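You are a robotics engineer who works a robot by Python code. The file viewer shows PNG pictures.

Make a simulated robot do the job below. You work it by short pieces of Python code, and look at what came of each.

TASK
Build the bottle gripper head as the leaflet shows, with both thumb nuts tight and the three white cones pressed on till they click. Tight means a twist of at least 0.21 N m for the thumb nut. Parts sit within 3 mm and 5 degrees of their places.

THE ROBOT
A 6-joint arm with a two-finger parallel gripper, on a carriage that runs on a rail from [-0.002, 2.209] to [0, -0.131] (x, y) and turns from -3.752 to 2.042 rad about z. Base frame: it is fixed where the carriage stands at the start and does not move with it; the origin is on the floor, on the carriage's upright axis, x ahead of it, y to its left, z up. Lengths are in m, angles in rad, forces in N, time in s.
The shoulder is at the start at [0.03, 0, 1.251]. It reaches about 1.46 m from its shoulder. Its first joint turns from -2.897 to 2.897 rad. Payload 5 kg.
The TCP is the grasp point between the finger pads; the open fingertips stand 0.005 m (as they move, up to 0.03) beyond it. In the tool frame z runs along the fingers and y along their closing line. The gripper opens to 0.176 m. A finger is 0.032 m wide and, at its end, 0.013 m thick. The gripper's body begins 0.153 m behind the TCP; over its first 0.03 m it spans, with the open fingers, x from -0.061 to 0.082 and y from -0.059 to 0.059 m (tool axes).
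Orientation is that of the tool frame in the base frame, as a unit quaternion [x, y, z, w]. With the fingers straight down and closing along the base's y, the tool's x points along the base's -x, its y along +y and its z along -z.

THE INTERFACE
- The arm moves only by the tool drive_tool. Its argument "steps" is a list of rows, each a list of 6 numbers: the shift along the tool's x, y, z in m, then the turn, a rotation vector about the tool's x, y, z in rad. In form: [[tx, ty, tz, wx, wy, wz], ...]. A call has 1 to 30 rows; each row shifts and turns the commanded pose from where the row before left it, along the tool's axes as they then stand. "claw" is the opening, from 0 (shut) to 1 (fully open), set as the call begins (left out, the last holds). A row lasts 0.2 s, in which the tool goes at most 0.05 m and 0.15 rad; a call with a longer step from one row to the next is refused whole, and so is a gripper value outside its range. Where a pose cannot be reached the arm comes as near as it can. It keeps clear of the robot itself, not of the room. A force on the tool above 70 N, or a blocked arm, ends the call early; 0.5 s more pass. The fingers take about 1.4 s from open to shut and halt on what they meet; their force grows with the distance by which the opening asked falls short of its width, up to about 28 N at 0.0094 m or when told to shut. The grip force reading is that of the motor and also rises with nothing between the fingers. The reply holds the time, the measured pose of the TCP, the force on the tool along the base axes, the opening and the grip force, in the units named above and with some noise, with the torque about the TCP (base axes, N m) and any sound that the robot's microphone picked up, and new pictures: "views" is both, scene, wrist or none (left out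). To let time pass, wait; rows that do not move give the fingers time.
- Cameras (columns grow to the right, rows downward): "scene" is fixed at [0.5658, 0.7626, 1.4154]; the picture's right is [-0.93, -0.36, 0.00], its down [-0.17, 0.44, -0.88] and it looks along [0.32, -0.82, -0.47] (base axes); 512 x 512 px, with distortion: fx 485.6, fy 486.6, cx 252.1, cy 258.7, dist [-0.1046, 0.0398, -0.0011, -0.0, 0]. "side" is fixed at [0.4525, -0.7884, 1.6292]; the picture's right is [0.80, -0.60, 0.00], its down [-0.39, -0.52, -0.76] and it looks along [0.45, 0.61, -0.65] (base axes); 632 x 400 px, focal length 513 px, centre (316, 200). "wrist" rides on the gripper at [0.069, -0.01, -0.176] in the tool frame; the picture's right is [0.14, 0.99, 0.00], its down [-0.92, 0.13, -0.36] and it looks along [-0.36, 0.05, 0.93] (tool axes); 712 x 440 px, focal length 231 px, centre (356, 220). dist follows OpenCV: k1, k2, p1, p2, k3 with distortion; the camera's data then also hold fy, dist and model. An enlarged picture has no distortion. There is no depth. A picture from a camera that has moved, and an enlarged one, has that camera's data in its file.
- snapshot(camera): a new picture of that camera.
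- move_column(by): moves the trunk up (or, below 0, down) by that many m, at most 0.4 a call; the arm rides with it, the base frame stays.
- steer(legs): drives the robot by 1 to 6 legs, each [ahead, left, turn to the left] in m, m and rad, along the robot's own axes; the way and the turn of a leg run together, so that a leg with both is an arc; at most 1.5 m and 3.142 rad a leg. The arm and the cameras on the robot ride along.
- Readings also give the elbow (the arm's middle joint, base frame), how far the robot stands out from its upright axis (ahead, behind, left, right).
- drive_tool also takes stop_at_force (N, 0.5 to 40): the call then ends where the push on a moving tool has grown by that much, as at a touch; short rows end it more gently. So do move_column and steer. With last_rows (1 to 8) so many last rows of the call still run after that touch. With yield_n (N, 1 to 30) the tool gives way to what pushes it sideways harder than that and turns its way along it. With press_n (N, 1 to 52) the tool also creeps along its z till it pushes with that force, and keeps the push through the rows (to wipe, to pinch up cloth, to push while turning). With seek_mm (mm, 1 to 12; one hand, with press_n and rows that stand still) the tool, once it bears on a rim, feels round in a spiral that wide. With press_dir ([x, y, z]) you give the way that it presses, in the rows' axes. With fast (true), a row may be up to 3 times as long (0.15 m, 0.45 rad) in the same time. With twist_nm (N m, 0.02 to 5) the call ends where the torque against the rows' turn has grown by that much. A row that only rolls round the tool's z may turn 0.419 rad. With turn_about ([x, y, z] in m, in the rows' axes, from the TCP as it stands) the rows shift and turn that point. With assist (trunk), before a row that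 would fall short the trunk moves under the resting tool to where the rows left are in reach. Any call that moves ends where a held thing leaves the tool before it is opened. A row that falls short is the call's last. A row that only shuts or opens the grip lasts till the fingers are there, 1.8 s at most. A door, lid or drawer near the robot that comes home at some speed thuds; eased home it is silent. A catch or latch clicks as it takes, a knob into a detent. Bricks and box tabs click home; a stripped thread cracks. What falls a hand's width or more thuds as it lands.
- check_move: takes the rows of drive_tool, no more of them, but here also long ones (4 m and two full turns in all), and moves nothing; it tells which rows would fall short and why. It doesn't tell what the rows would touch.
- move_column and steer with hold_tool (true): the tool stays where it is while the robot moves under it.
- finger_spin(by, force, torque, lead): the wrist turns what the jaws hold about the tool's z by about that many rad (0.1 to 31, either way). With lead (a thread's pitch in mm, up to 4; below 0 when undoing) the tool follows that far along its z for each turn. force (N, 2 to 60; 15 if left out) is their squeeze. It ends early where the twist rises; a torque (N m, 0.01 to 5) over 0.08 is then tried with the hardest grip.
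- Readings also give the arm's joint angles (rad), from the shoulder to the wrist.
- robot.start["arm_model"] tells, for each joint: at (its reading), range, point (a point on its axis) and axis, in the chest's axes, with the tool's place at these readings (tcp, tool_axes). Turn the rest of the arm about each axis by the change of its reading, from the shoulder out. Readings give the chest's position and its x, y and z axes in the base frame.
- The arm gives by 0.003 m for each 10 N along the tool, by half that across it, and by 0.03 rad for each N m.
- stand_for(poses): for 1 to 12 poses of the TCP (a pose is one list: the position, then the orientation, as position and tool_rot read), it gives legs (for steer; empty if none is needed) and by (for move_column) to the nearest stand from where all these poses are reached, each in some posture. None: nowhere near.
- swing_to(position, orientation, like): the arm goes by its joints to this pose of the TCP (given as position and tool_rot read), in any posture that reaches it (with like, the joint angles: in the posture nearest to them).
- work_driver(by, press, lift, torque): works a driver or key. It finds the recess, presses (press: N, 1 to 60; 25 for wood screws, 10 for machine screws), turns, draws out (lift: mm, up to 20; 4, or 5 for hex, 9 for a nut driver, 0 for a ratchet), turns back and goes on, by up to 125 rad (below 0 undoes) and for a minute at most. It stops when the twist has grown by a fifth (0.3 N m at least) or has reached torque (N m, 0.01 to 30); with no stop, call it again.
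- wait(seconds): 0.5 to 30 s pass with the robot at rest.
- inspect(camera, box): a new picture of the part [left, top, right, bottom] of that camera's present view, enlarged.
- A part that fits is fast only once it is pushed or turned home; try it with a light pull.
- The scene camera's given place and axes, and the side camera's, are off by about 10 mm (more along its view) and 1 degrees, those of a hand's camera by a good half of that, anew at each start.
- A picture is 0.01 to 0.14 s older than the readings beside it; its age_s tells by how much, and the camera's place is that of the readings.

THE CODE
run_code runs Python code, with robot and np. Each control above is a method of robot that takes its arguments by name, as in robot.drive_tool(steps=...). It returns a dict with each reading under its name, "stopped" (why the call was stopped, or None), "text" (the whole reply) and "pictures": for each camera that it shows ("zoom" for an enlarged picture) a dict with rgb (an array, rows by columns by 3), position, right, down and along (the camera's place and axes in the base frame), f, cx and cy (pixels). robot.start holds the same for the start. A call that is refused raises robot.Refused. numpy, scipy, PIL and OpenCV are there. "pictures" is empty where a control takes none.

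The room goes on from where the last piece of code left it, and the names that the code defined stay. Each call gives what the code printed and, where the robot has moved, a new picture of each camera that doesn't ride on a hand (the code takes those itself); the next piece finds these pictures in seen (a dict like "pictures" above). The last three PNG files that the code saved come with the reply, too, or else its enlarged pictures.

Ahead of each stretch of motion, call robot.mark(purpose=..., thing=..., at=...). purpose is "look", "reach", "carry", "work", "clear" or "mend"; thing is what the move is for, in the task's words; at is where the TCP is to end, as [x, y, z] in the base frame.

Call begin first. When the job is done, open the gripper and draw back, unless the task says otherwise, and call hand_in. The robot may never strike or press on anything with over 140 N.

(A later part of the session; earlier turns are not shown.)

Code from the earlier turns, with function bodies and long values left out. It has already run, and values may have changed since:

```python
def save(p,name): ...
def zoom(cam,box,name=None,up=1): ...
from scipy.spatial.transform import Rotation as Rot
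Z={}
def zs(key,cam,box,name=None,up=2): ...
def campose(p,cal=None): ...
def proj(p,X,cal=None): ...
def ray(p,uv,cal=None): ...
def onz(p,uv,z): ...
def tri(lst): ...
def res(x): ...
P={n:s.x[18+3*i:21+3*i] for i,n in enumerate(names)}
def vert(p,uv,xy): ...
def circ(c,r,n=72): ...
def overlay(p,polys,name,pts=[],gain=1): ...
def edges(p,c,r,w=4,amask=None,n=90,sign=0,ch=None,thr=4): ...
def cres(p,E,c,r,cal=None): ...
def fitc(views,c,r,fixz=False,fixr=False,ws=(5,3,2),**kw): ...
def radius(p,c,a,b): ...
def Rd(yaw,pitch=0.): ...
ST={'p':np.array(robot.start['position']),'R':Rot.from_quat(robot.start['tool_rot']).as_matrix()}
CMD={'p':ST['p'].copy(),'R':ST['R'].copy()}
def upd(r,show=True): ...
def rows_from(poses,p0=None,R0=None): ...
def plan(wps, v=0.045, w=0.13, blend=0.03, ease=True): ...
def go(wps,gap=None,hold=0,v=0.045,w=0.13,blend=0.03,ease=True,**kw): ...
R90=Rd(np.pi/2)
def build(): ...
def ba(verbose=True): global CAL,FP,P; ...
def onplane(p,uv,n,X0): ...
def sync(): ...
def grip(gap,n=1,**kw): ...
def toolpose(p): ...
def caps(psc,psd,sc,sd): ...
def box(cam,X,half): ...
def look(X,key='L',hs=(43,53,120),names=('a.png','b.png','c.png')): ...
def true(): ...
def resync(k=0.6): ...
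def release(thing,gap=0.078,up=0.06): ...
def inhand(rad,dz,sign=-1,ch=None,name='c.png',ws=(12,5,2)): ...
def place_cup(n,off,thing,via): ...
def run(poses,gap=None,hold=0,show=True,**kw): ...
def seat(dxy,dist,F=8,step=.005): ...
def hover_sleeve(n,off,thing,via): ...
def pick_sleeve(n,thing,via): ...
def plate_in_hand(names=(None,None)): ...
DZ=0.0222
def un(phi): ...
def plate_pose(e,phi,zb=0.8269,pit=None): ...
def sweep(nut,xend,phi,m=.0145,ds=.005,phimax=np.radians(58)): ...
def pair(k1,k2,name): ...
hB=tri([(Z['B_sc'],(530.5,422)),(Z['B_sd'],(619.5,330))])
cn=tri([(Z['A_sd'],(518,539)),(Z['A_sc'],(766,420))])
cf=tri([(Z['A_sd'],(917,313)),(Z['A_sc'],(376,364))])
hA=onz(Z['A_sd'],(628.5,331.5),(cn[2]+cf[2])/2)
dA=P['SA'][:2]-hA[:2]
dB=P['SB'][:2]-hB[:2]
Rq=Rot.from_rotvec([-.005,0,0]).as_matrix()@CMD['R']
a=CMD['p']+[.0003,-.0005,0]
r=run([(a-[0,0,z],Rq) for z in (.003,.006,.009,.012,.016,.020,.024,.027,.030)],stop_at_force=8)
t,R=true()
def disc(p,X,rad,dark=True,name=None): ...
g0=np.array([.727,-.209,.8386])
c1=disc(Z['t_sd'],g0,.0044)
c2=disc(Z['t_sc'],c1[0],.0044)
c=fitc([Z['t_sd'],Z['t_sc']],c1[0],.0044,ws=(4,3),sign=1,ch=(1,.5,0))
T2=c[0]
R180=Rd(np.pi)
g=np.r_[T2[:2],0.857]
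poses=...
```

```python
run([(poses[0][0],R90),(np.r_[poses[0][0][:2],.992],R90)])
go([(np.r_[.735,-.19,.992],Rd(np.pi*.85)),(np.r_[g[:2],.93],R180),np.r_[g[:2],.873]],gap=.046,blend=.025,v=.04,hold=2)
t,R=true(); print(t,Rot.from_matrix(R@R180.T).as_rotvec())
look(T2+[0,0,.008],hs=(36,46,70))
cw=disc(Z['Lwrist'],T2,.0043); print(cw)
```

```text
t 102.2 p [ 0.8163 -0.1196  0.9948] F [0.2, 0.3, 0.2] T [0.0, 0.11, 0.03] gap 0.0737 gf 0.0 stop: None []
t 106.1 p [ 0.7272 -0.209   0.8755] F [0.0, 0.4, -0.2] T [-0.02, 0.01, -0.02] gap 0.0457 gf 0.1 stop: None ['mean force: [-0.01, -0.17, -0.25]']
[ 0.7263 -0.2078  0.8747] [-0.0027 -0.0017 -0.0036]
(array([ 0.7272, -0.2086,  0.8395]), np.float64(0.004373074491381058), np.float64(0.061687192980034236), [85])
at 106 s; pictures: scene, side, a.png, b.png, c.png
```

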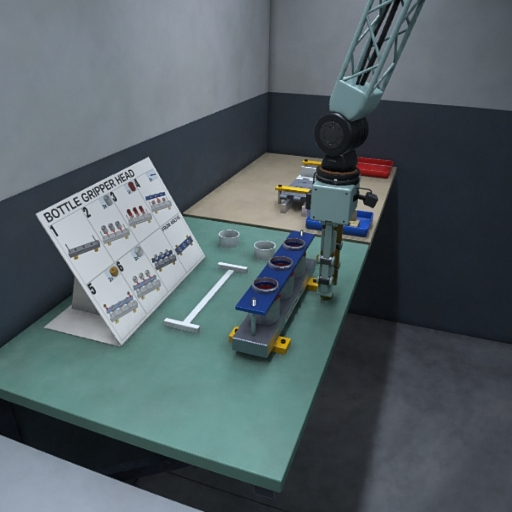

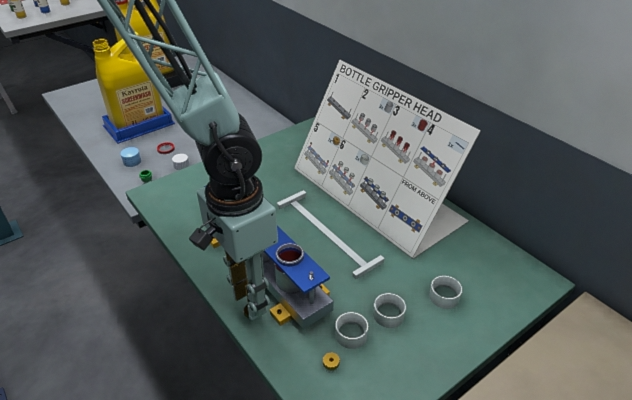

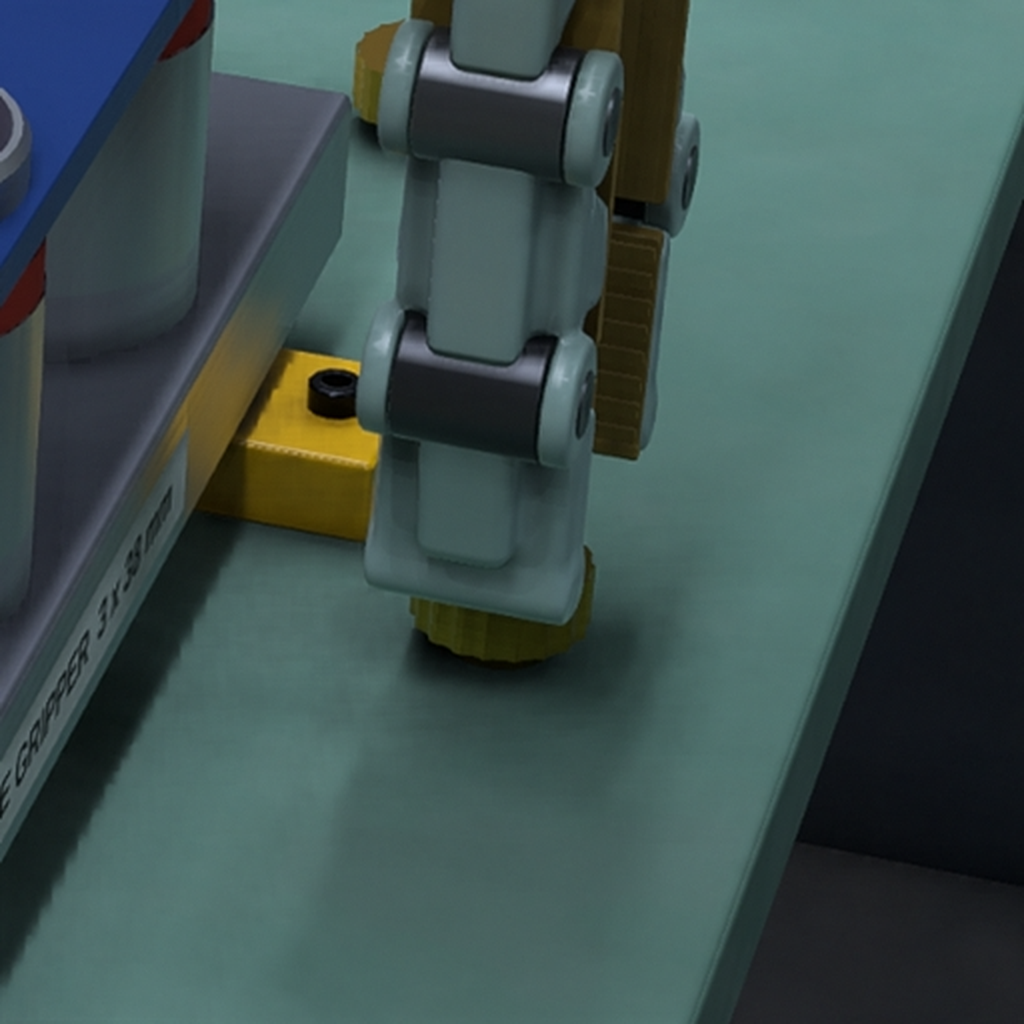

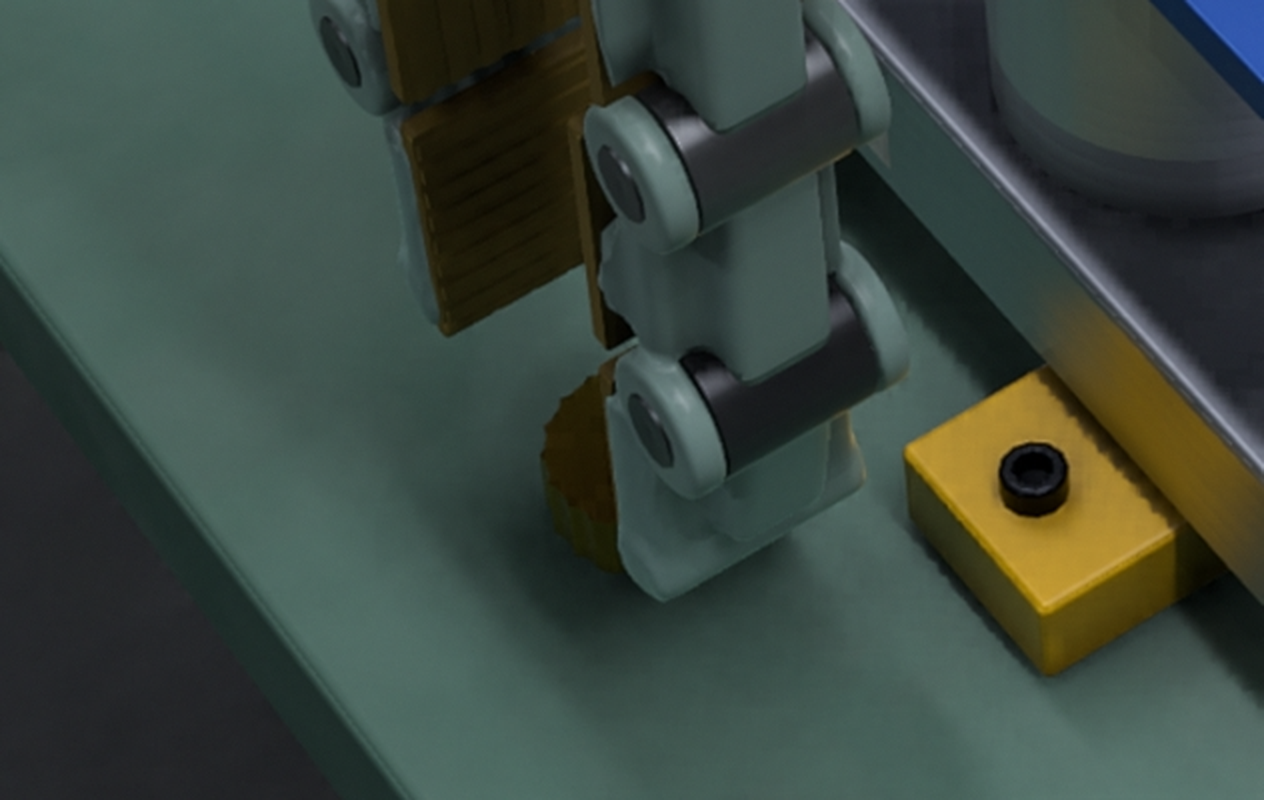

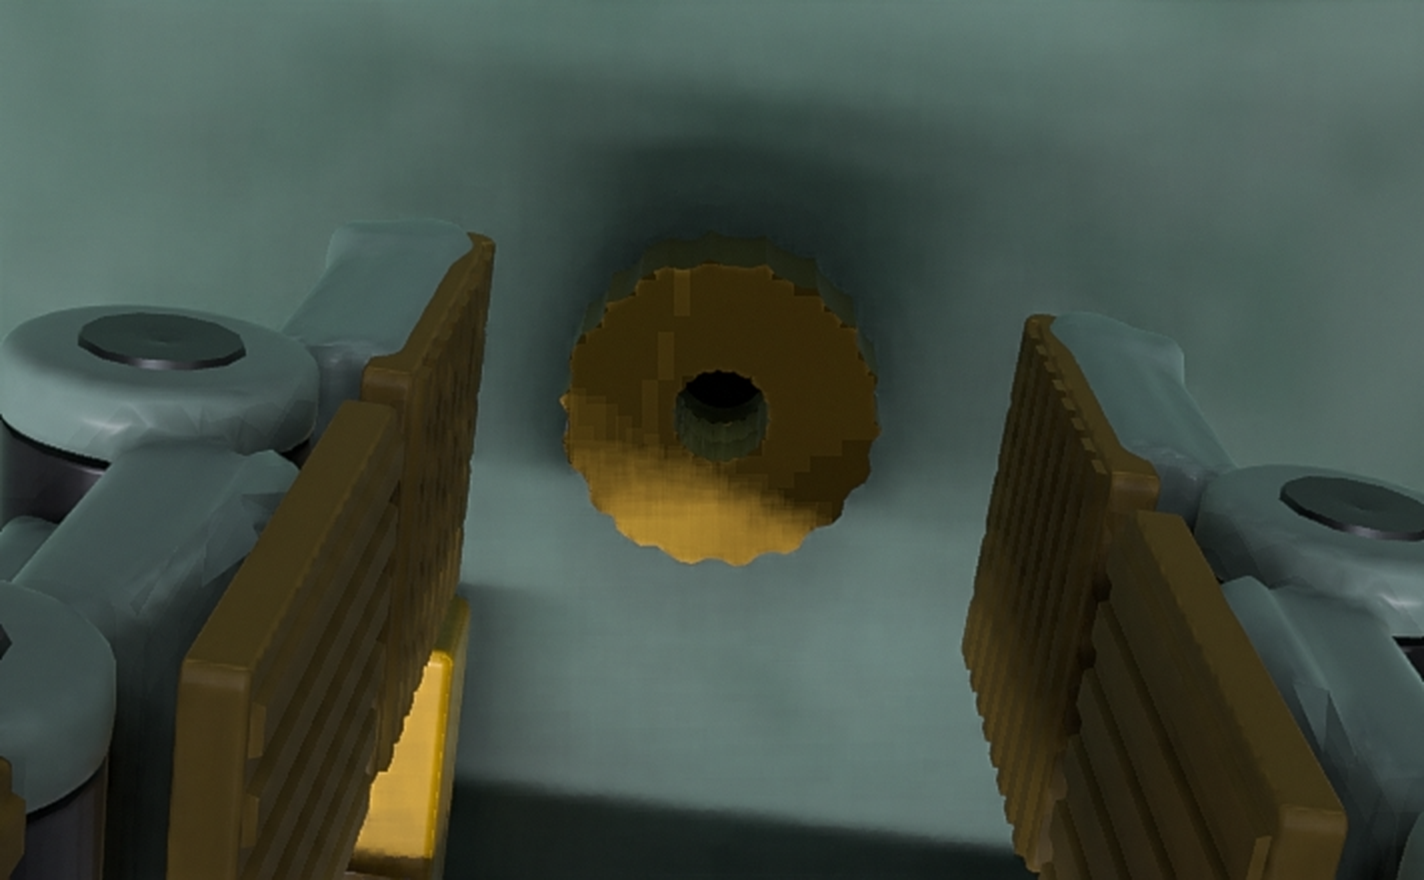

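```python
X=tri([(Z['Lside'],(447,333)),(Z['Lwrist'],(1038,318))]); print('pad tip',R.T@(X-t))
X=tri([(Z['Lscene'],(637,459)),(Z['Lwrist'],(488,240))]); print('pad tip',R.T@(X-t))
print('finger tip',R.T@(onplane(Z['Lscene'],(470,607),[0,1,0],t+[0,.033,0])-t))
def qtool(p):
    t,R=toolpose(p); q=dict(p); q['position']=R.T@(np.array(p['position'])-t)*[1,-1,-1]
    for k in ('right','down','along'): q[k]=R.T@np.array(p[k])*[1,-1,-1]
    return q
c=CMD['p'].copy(); tgt=c+[.0008,-.0012,0.8572-t[2]]
go([tgt],v=.012,hold=1)
t,R=true(); print(t)
r=run([],gap=0.0,hold=3)
t,R=true(); print(t,Rot.from_matrix(R@R180.T).as_rotvec())
look(T2+[0,0,.004],hs=(36,46,70))
```

```text
pad tip [0.0152 0.0249 0.0247]
pad tip [ 0.0154 -0.0229  0.0247]
finger tip [0.0001 0.0331 0.025 ]
t 107.1 p [ 0.7282 -0.2105  0.859 ] F [-0.1, 0.3, -0.2] T [0.02, 0.0, 0.01] gap 0.0457 gf 0.0 stop: None []
[ 0.7272 -0.2085  0.8573]
t 108.2 p [ 0.7282 -0.2104  0.8593] F [-1.1, 0.1, 0.7] T [0.01, 0.01, -0.01] gap 0.028 gf 27.4 stop: None ['mean force: [-0.2, 0.19, 0.14]']
[ 0.7272 -0.2085  0.8575] [-0.0033 -0.0019 -0.0026]
at 108 s; pictures: scene, side, a.png, b.png, c.png
```

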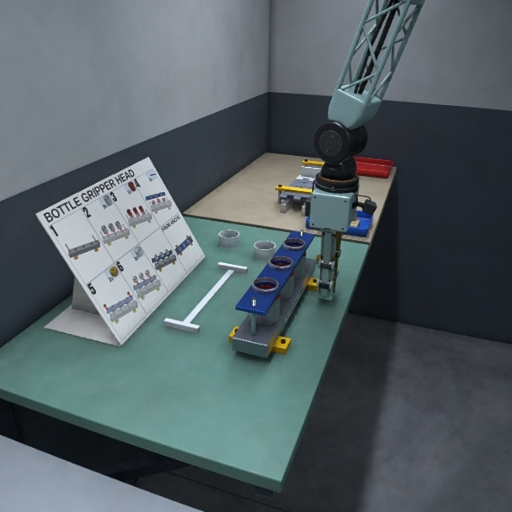

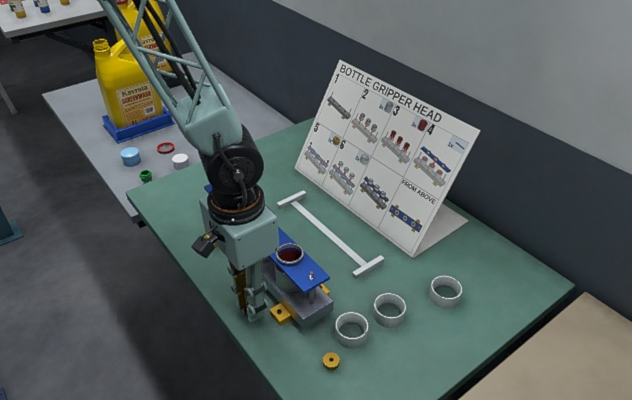

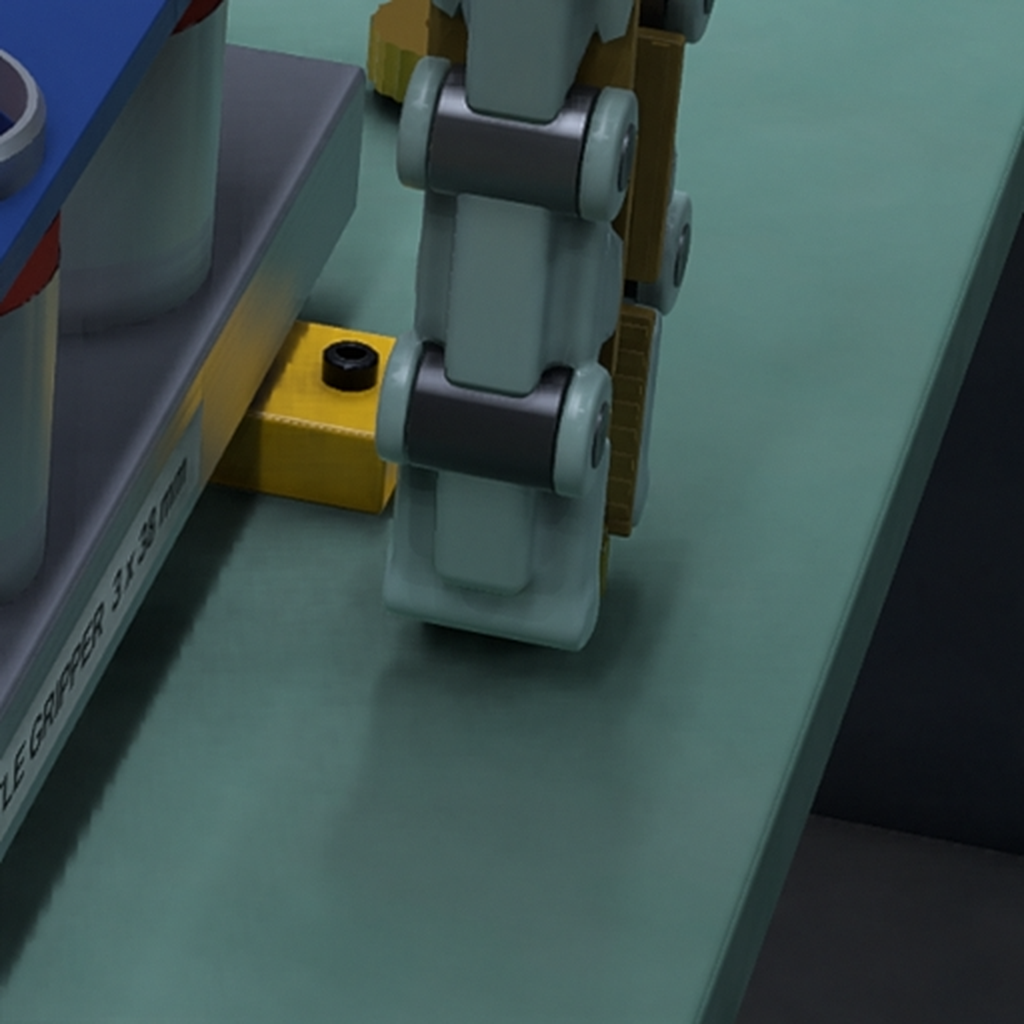

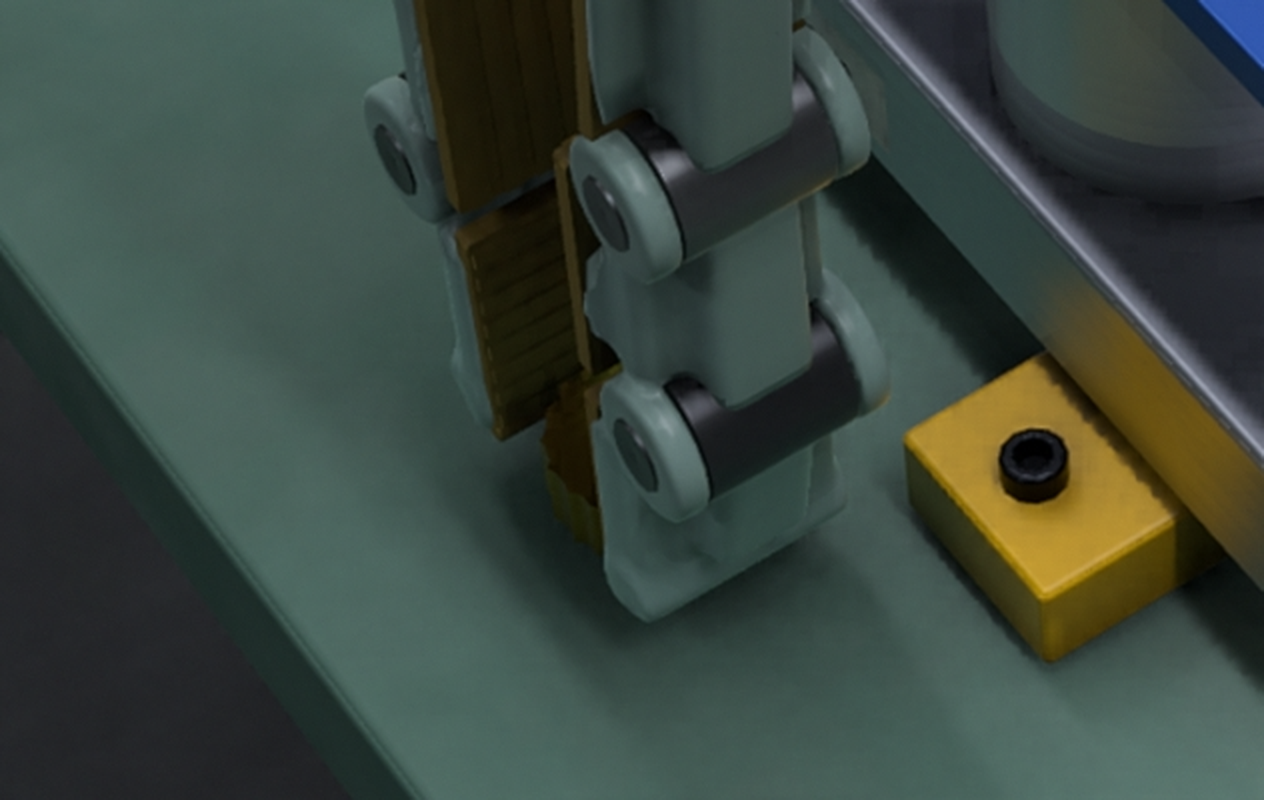

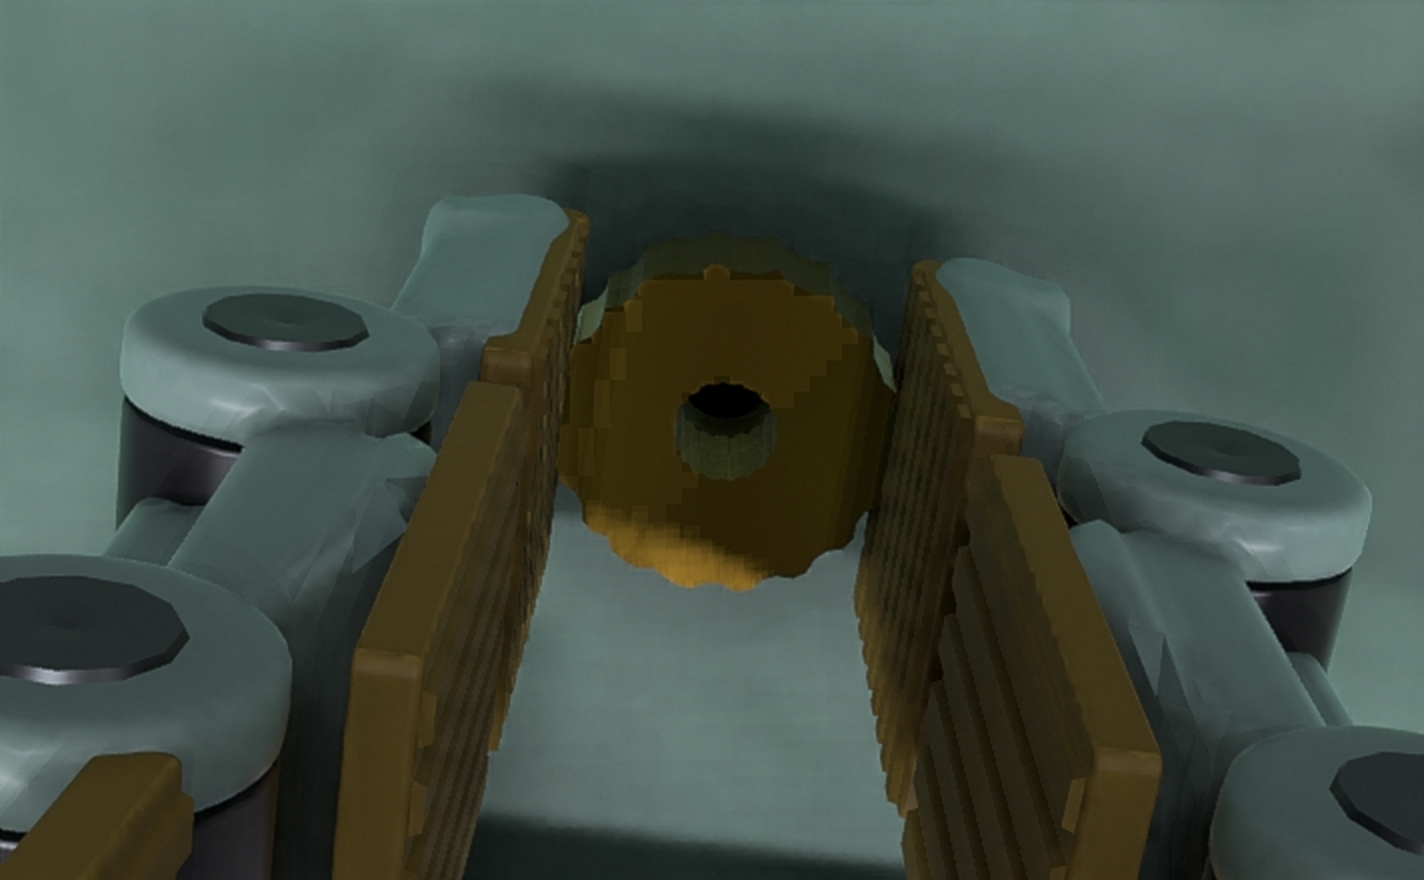

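```python
q=qtool(Z['Lwrist']); print('nut in tool',onz(q,(725,431),-.018)*[1,-1,-1]*1e3)
R270=Rd(1.5*np.pi)
SB=np.array([0.8150,0.0483,0.9518]); SA=np.array([0.8146,-0.2867,0.9510])
hv=np.r_[SB[:2],SB[2]+.005+.033]
robot.mark(purpose='carry',thing='first thumb nut',at=[hv[0],hv[1],hv[2]-.006])
CMD['p']=0.5*(CMD['p']+true()[0])
c=CMD['p'].copy()
poses=plan([c+[0,0,.012]],v=.008,ease=False); CMD['p']=poses[-1][0]
poses+=plan([np.r_[c[:2],.93],(np.r_[.735,-.16,1.012],Rd(np.pi*1.15)),(np.r_[hv[:2],1.015],R270),hv],v=.04,blend=.025); CMD['p']=c
print(robot.check_move(steps=rows_from(poses))['text'])
run(poses,hold=3)
t,R=true(); print(t,hv,Rot.from_matrix(R@R270.T).as_rotvec(),ST['r']['joint angles'])
look(SB+[0,0,.008],hs=(30,40,60))
```

```text
nut in tool [-0.0224  0.663  18.    ]
every row is in reach
t 112.7 p [0.8159 0.0481 0.9918] F [0.6, -0.4, -1.3] T [-0.04, 0.03, 0.01] gap 0.028 gf 27.6 stop: None ['mean force: [-0.15, -0.42, -1.0]']
[0.8154 0.0483 0.9899] [0.815  0.0483 0.9898] [ 0.001  -0.0004 -0.0053] [-0.061, 0.77, 0.0, 1.77, 0.0, 0.602, -1.503]
at 113 s; pictures: scene, side, a.png, b.png, c.png
```

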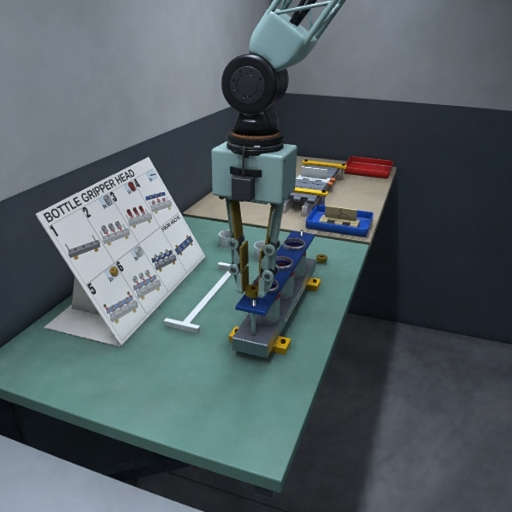

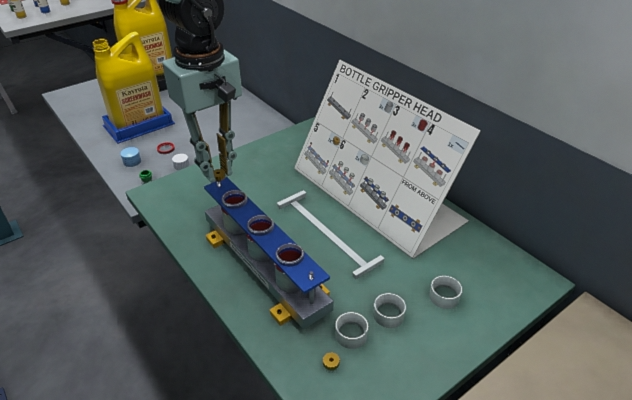

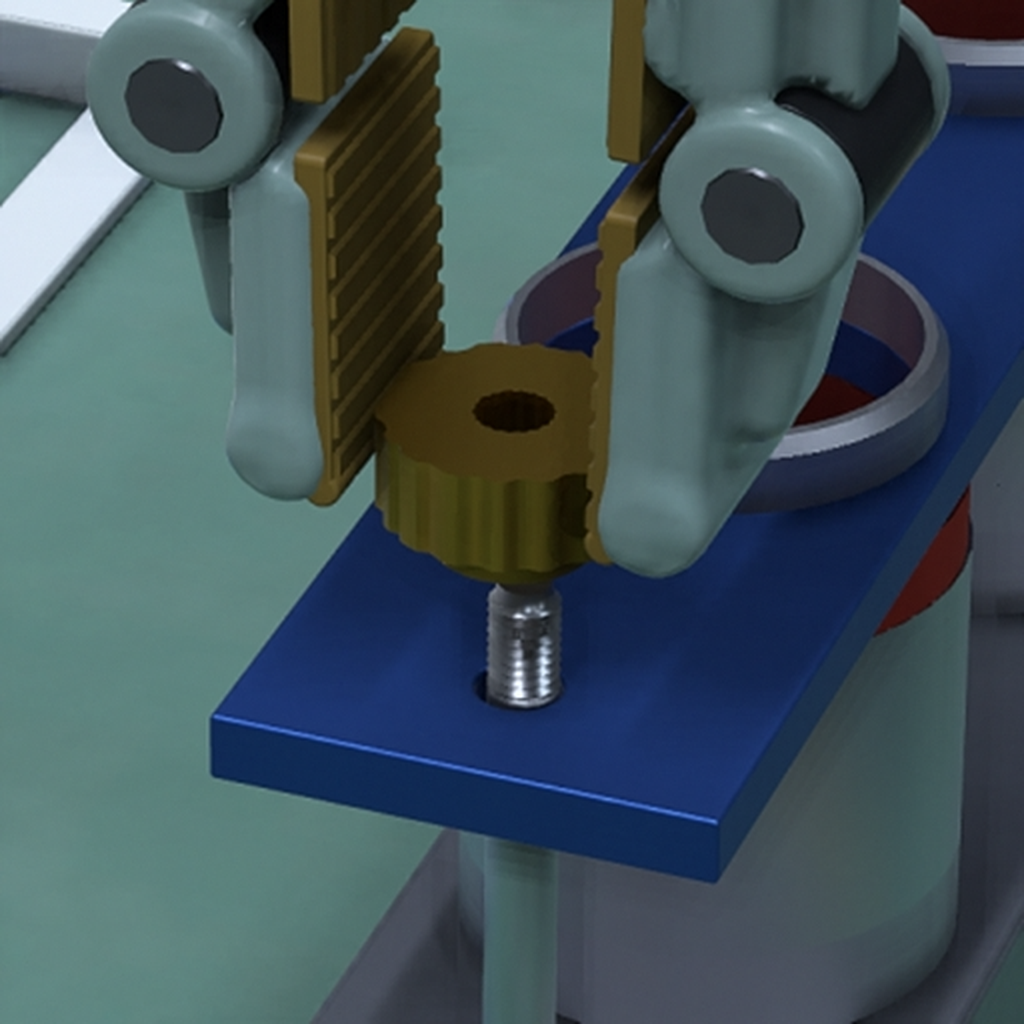

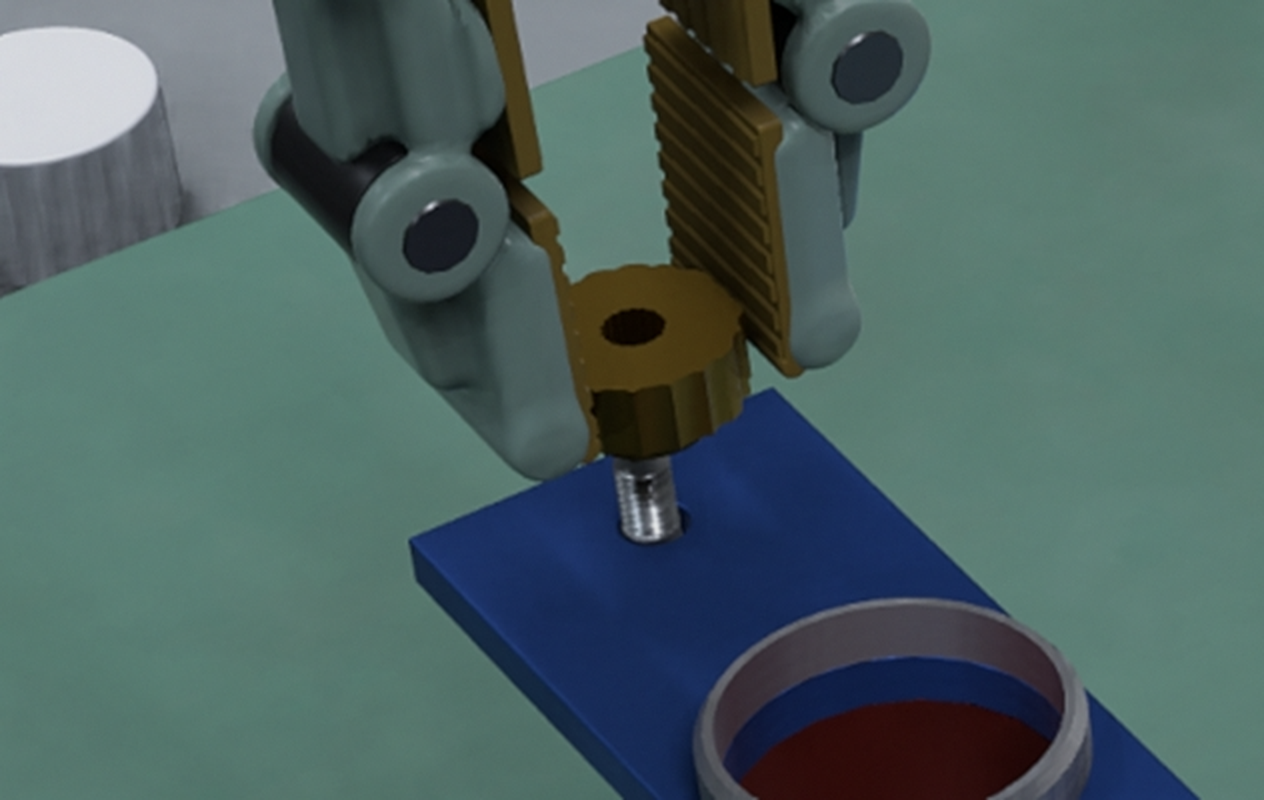

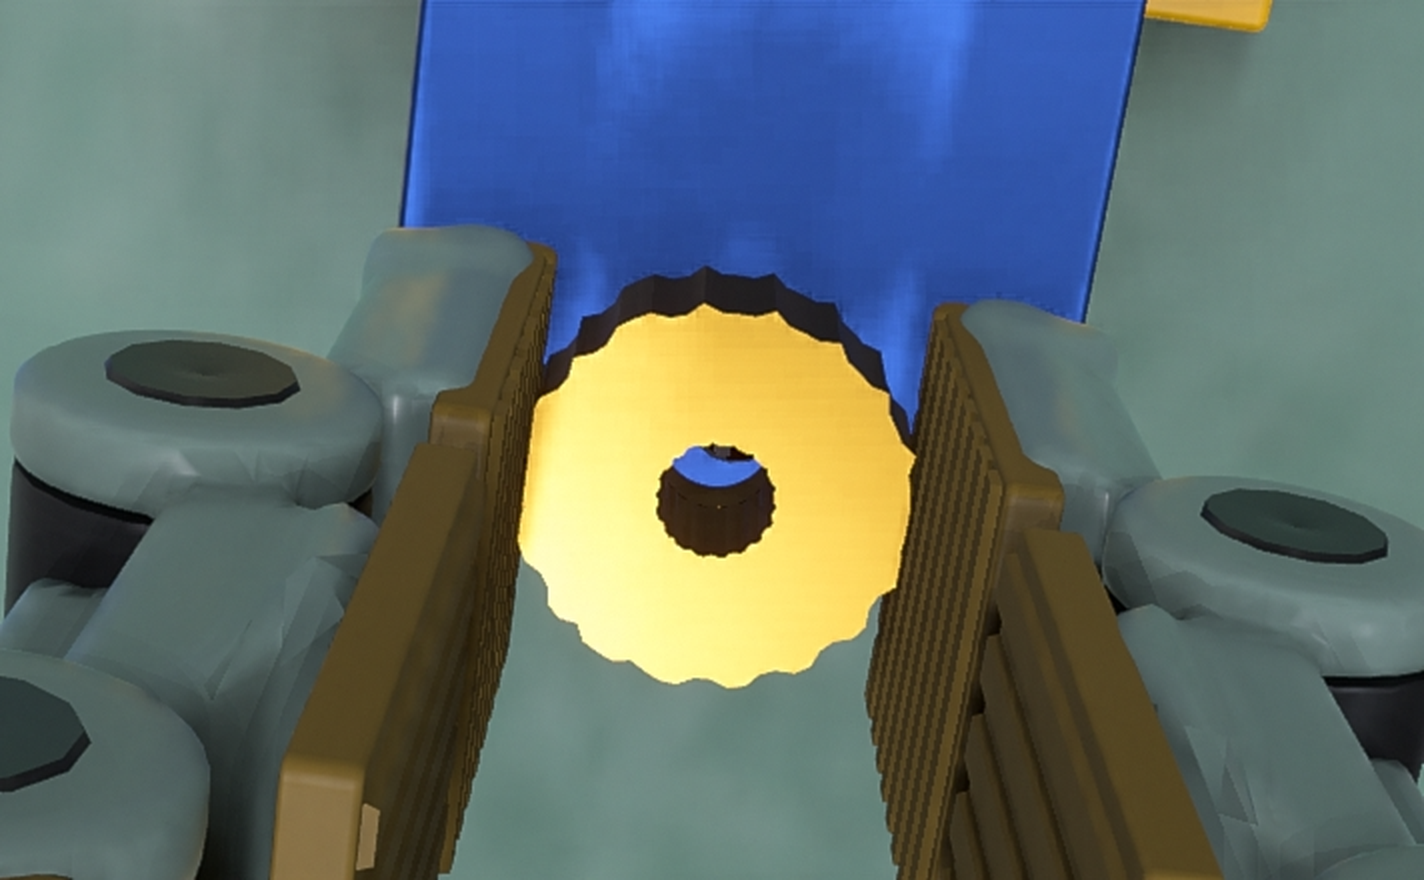

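```python
def axis_xy(obs):
    A=[];b=[]
    for p,uv in obs:
        o,d=ray(p,uv); nrm=np.array([-d[1],d[0]]); nrm/=np.linalg.norm(nrm); A.append(nrm); b.append(nrm@o[:2])
    return np.linalg.lstsq(np.array(A),np.array(b),rcond=None)[0],np.array(A),np.array(b)
nt=tri([(Z['Lscene'],(514,411)),(Z['Lside'],(633,326.5))]); print('nut top',nt,t)
for p,uv in ((Z['Lscene'],(524.5,660)),(Z['Lscene'],(519.5,950)),(Z['Lside'],(648.5,505))):
    _,A,b=axis_xy([(p,uv)]); print(p['cam'],'normal',A[0],'stud-SB',(b[0]-A[0]@SB[:2])*1e3,'stud-nut',(b[0]-A[0]@nt[:2])*1e3)
q=qtool(Z['Lwrist']); print('nut in tool',onz(q,(716,500),-.018)*[1,-1,-1]*1e3)
print(tri([(Z['B_sc'],(450,551)),(Z['f_sd'],(1055,300))]))
```

```text
nut top [0.8167 0.0481 0.9733] [0.8154 0.0483 0.9899]
scene normal [0.9411 0.338 ] stud-SB 0.05817734082147474 stud-nut -1.4390693166161928
scene normal [0.9411 0.3382] stud-SB 0.23654540935835744 stud-nut -1.2605244076758781
side normal [-0.916   0.4011] stud-SB 0.09129661250240062 stud-nut 1.694594855169207
nut in tool [ 0.0427  0.7155 18.    ]
[0.815  0.0487 0.9523]
at 113 s; pictures: none, as the robot has not moved
```

```python
a=CMD['p']+[-.0016,.0005,0]
r=run([(a-[0,0,z],R270) for z in (.001,.002,.004,.006,.0075,.009,.0105)],stop_at_force=4)
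t,R=true(); print(t)
if r['stopped']: CMD['p'][2]=t[2]
look(SB+[0,0,.008],hs=(30,40,60))
def nut_top(X,views=('Lscene','Lside')):
    return fitc([Z[k] for k in views],X,.0043,fixr=True,ws=(8,4,3),sign=1,ch=(1,.5,0))
print(nut_top(t+[.001,0,-.0166]),SB)
```

```text
t 114.4 p [0.8153 0.0472 0.9809] F [1.5, 0.1, -1.6] T [0.0, -0.02, 0.0] gap 0.028 gf 27.8 stop: None []
[0.8127 0.0488 0.9808]
(array([0.8144, 0.0483, 0.9629]), np.float64(0.004299998216807238), np.float64(0.061431619305029384), [90, 90]) [0.815  0.0483 0.9518]
at 114 s; pictures: scene, side, a.png, b.png, c.png
```

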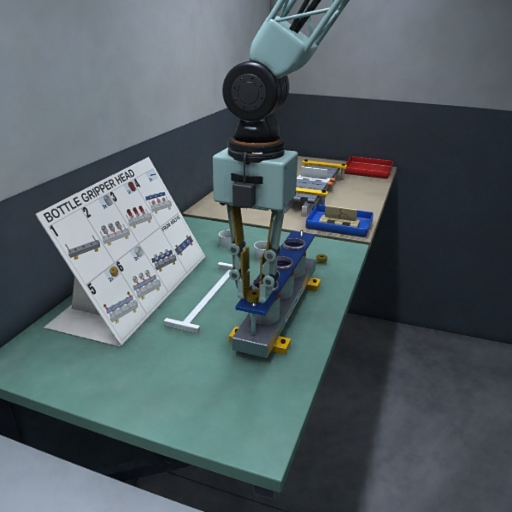

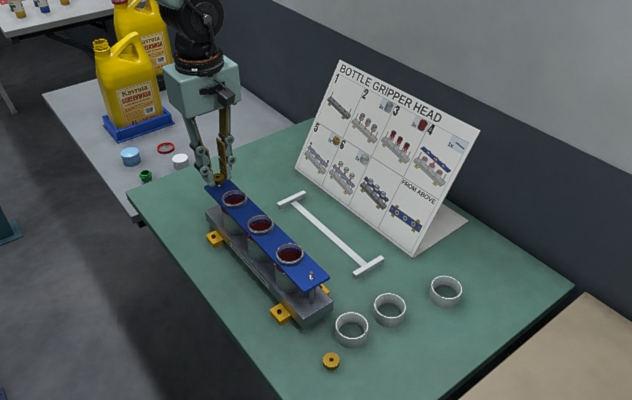

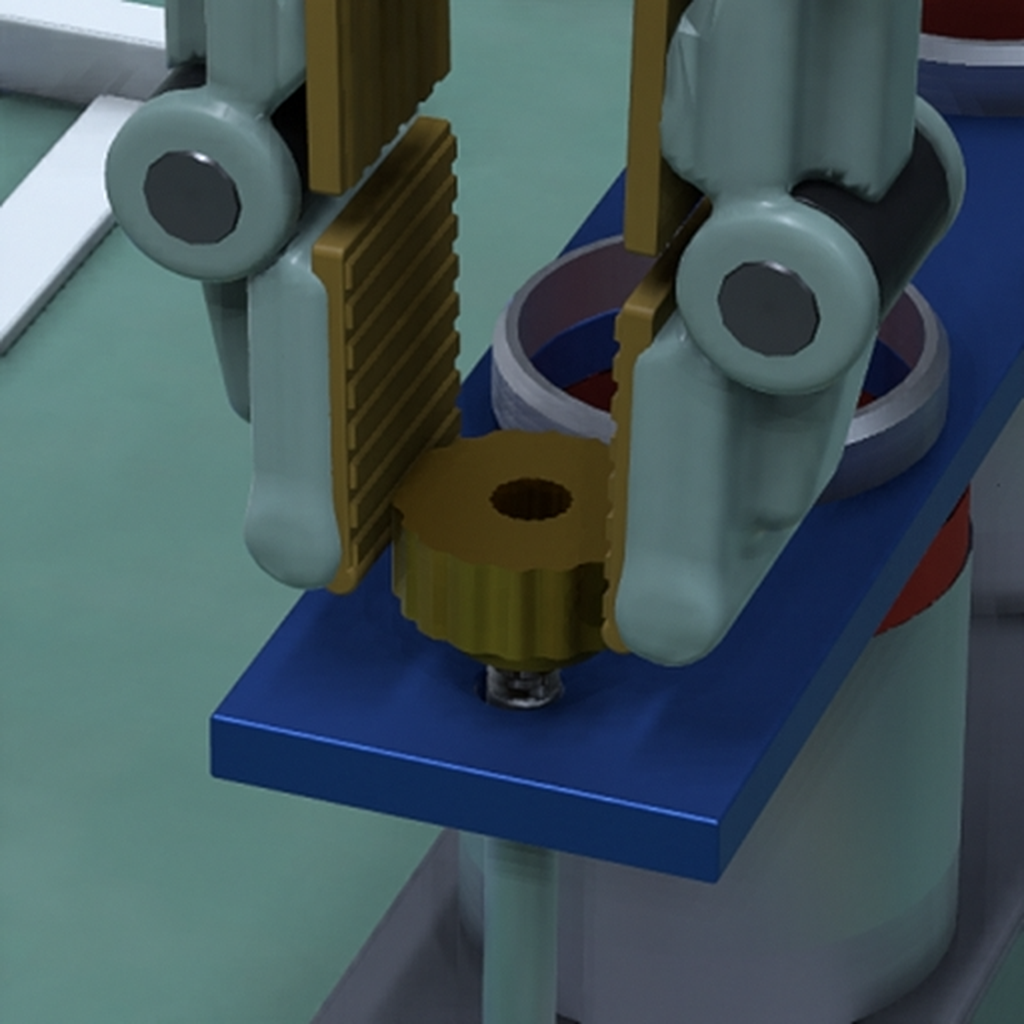

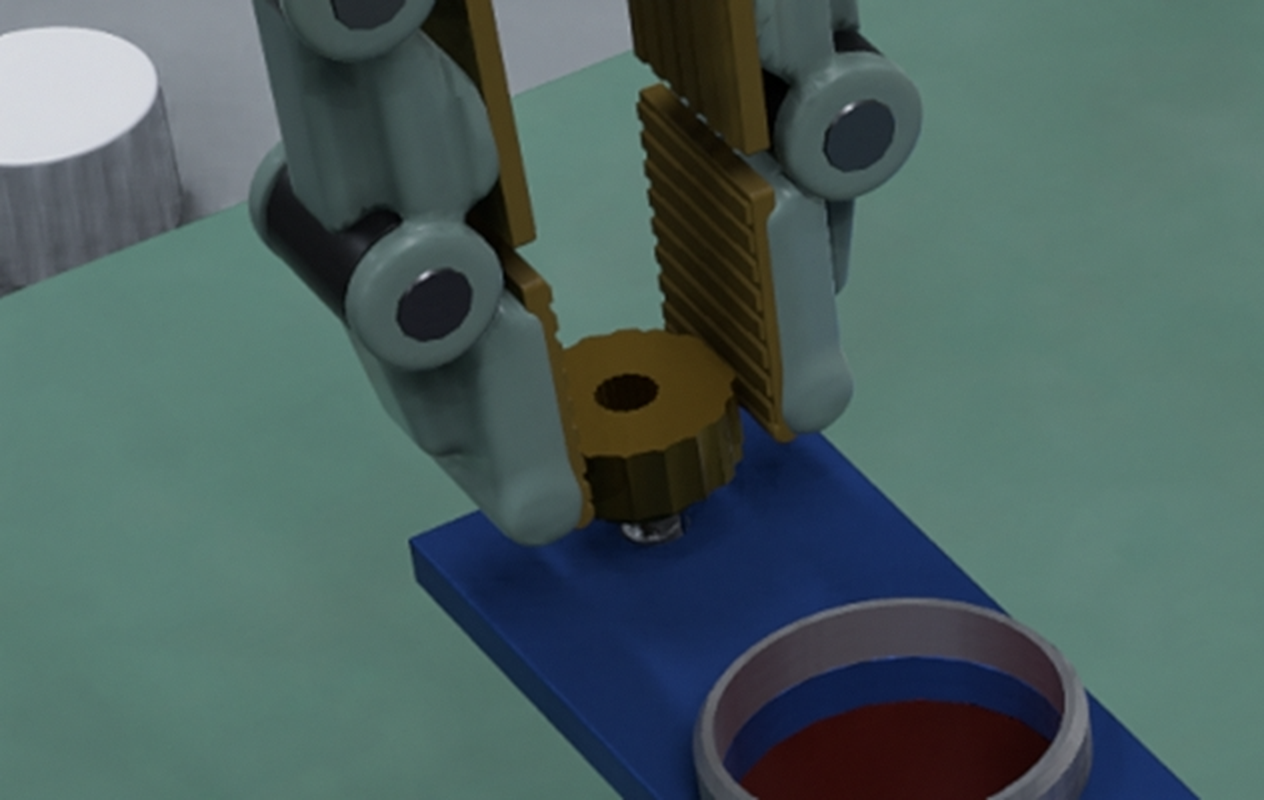

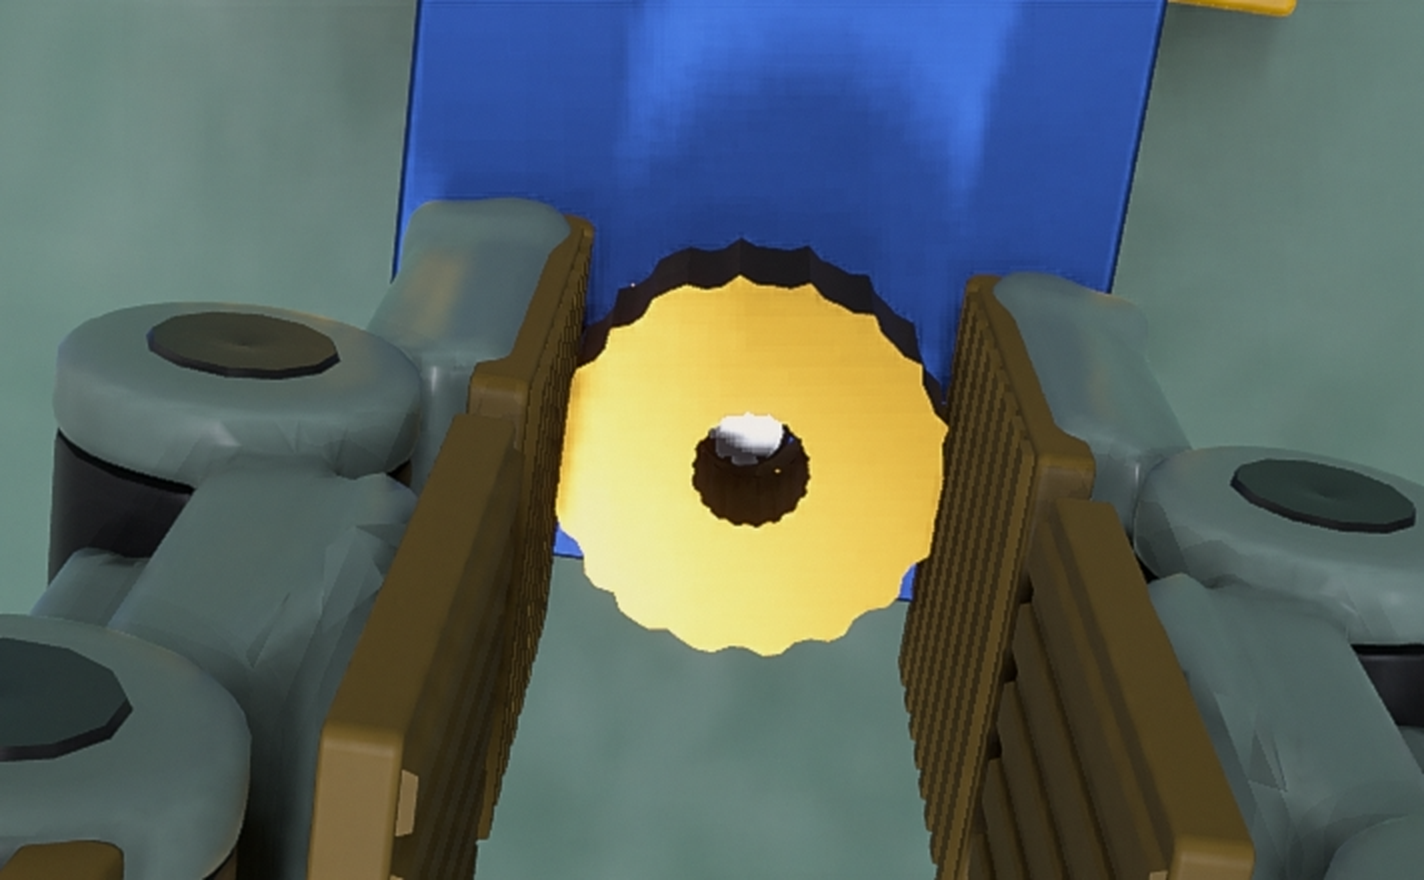

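```python
robot.mark(purpose='work',thing='first thumb nut',at=[SB[0],SB[1],0.972])
a=CMD['p']+[.0004,0,0]
r=run([(a-[0,0,z],R270) for z in (.001,.002,.003,.004)],stop_at_force=4)
t,R=true(); print(t)
if r['stopped']: CMD['p'][2]=t[2]
look(SB+[0,0,.008],hs=(30,40,0))
print(nut_top(t+[.001,0,-.0172]),SB)
```

```text
t 115.6 p [0.815  0.0482 0.9793] F [-0.2, -0.3, -1.0] T [-0.03, 0.0, 0.02] gap 0.028 gf 27.7 stop: stopped in row 3: the force on the tool changed by as much as was asked; the commanded pose now lies on the row's line, as far along as the tool got []
[0.8128 0.0484 0.9783]
(array([0.815 , 0.0486, 0.9605]), np.float64(0.00429999943630688), np.float64(0.02627931735172057), [90, 90]) [0.815  0.0483 0.9518]
at 116 s; pictures: scene, side, a.png, b.png
```

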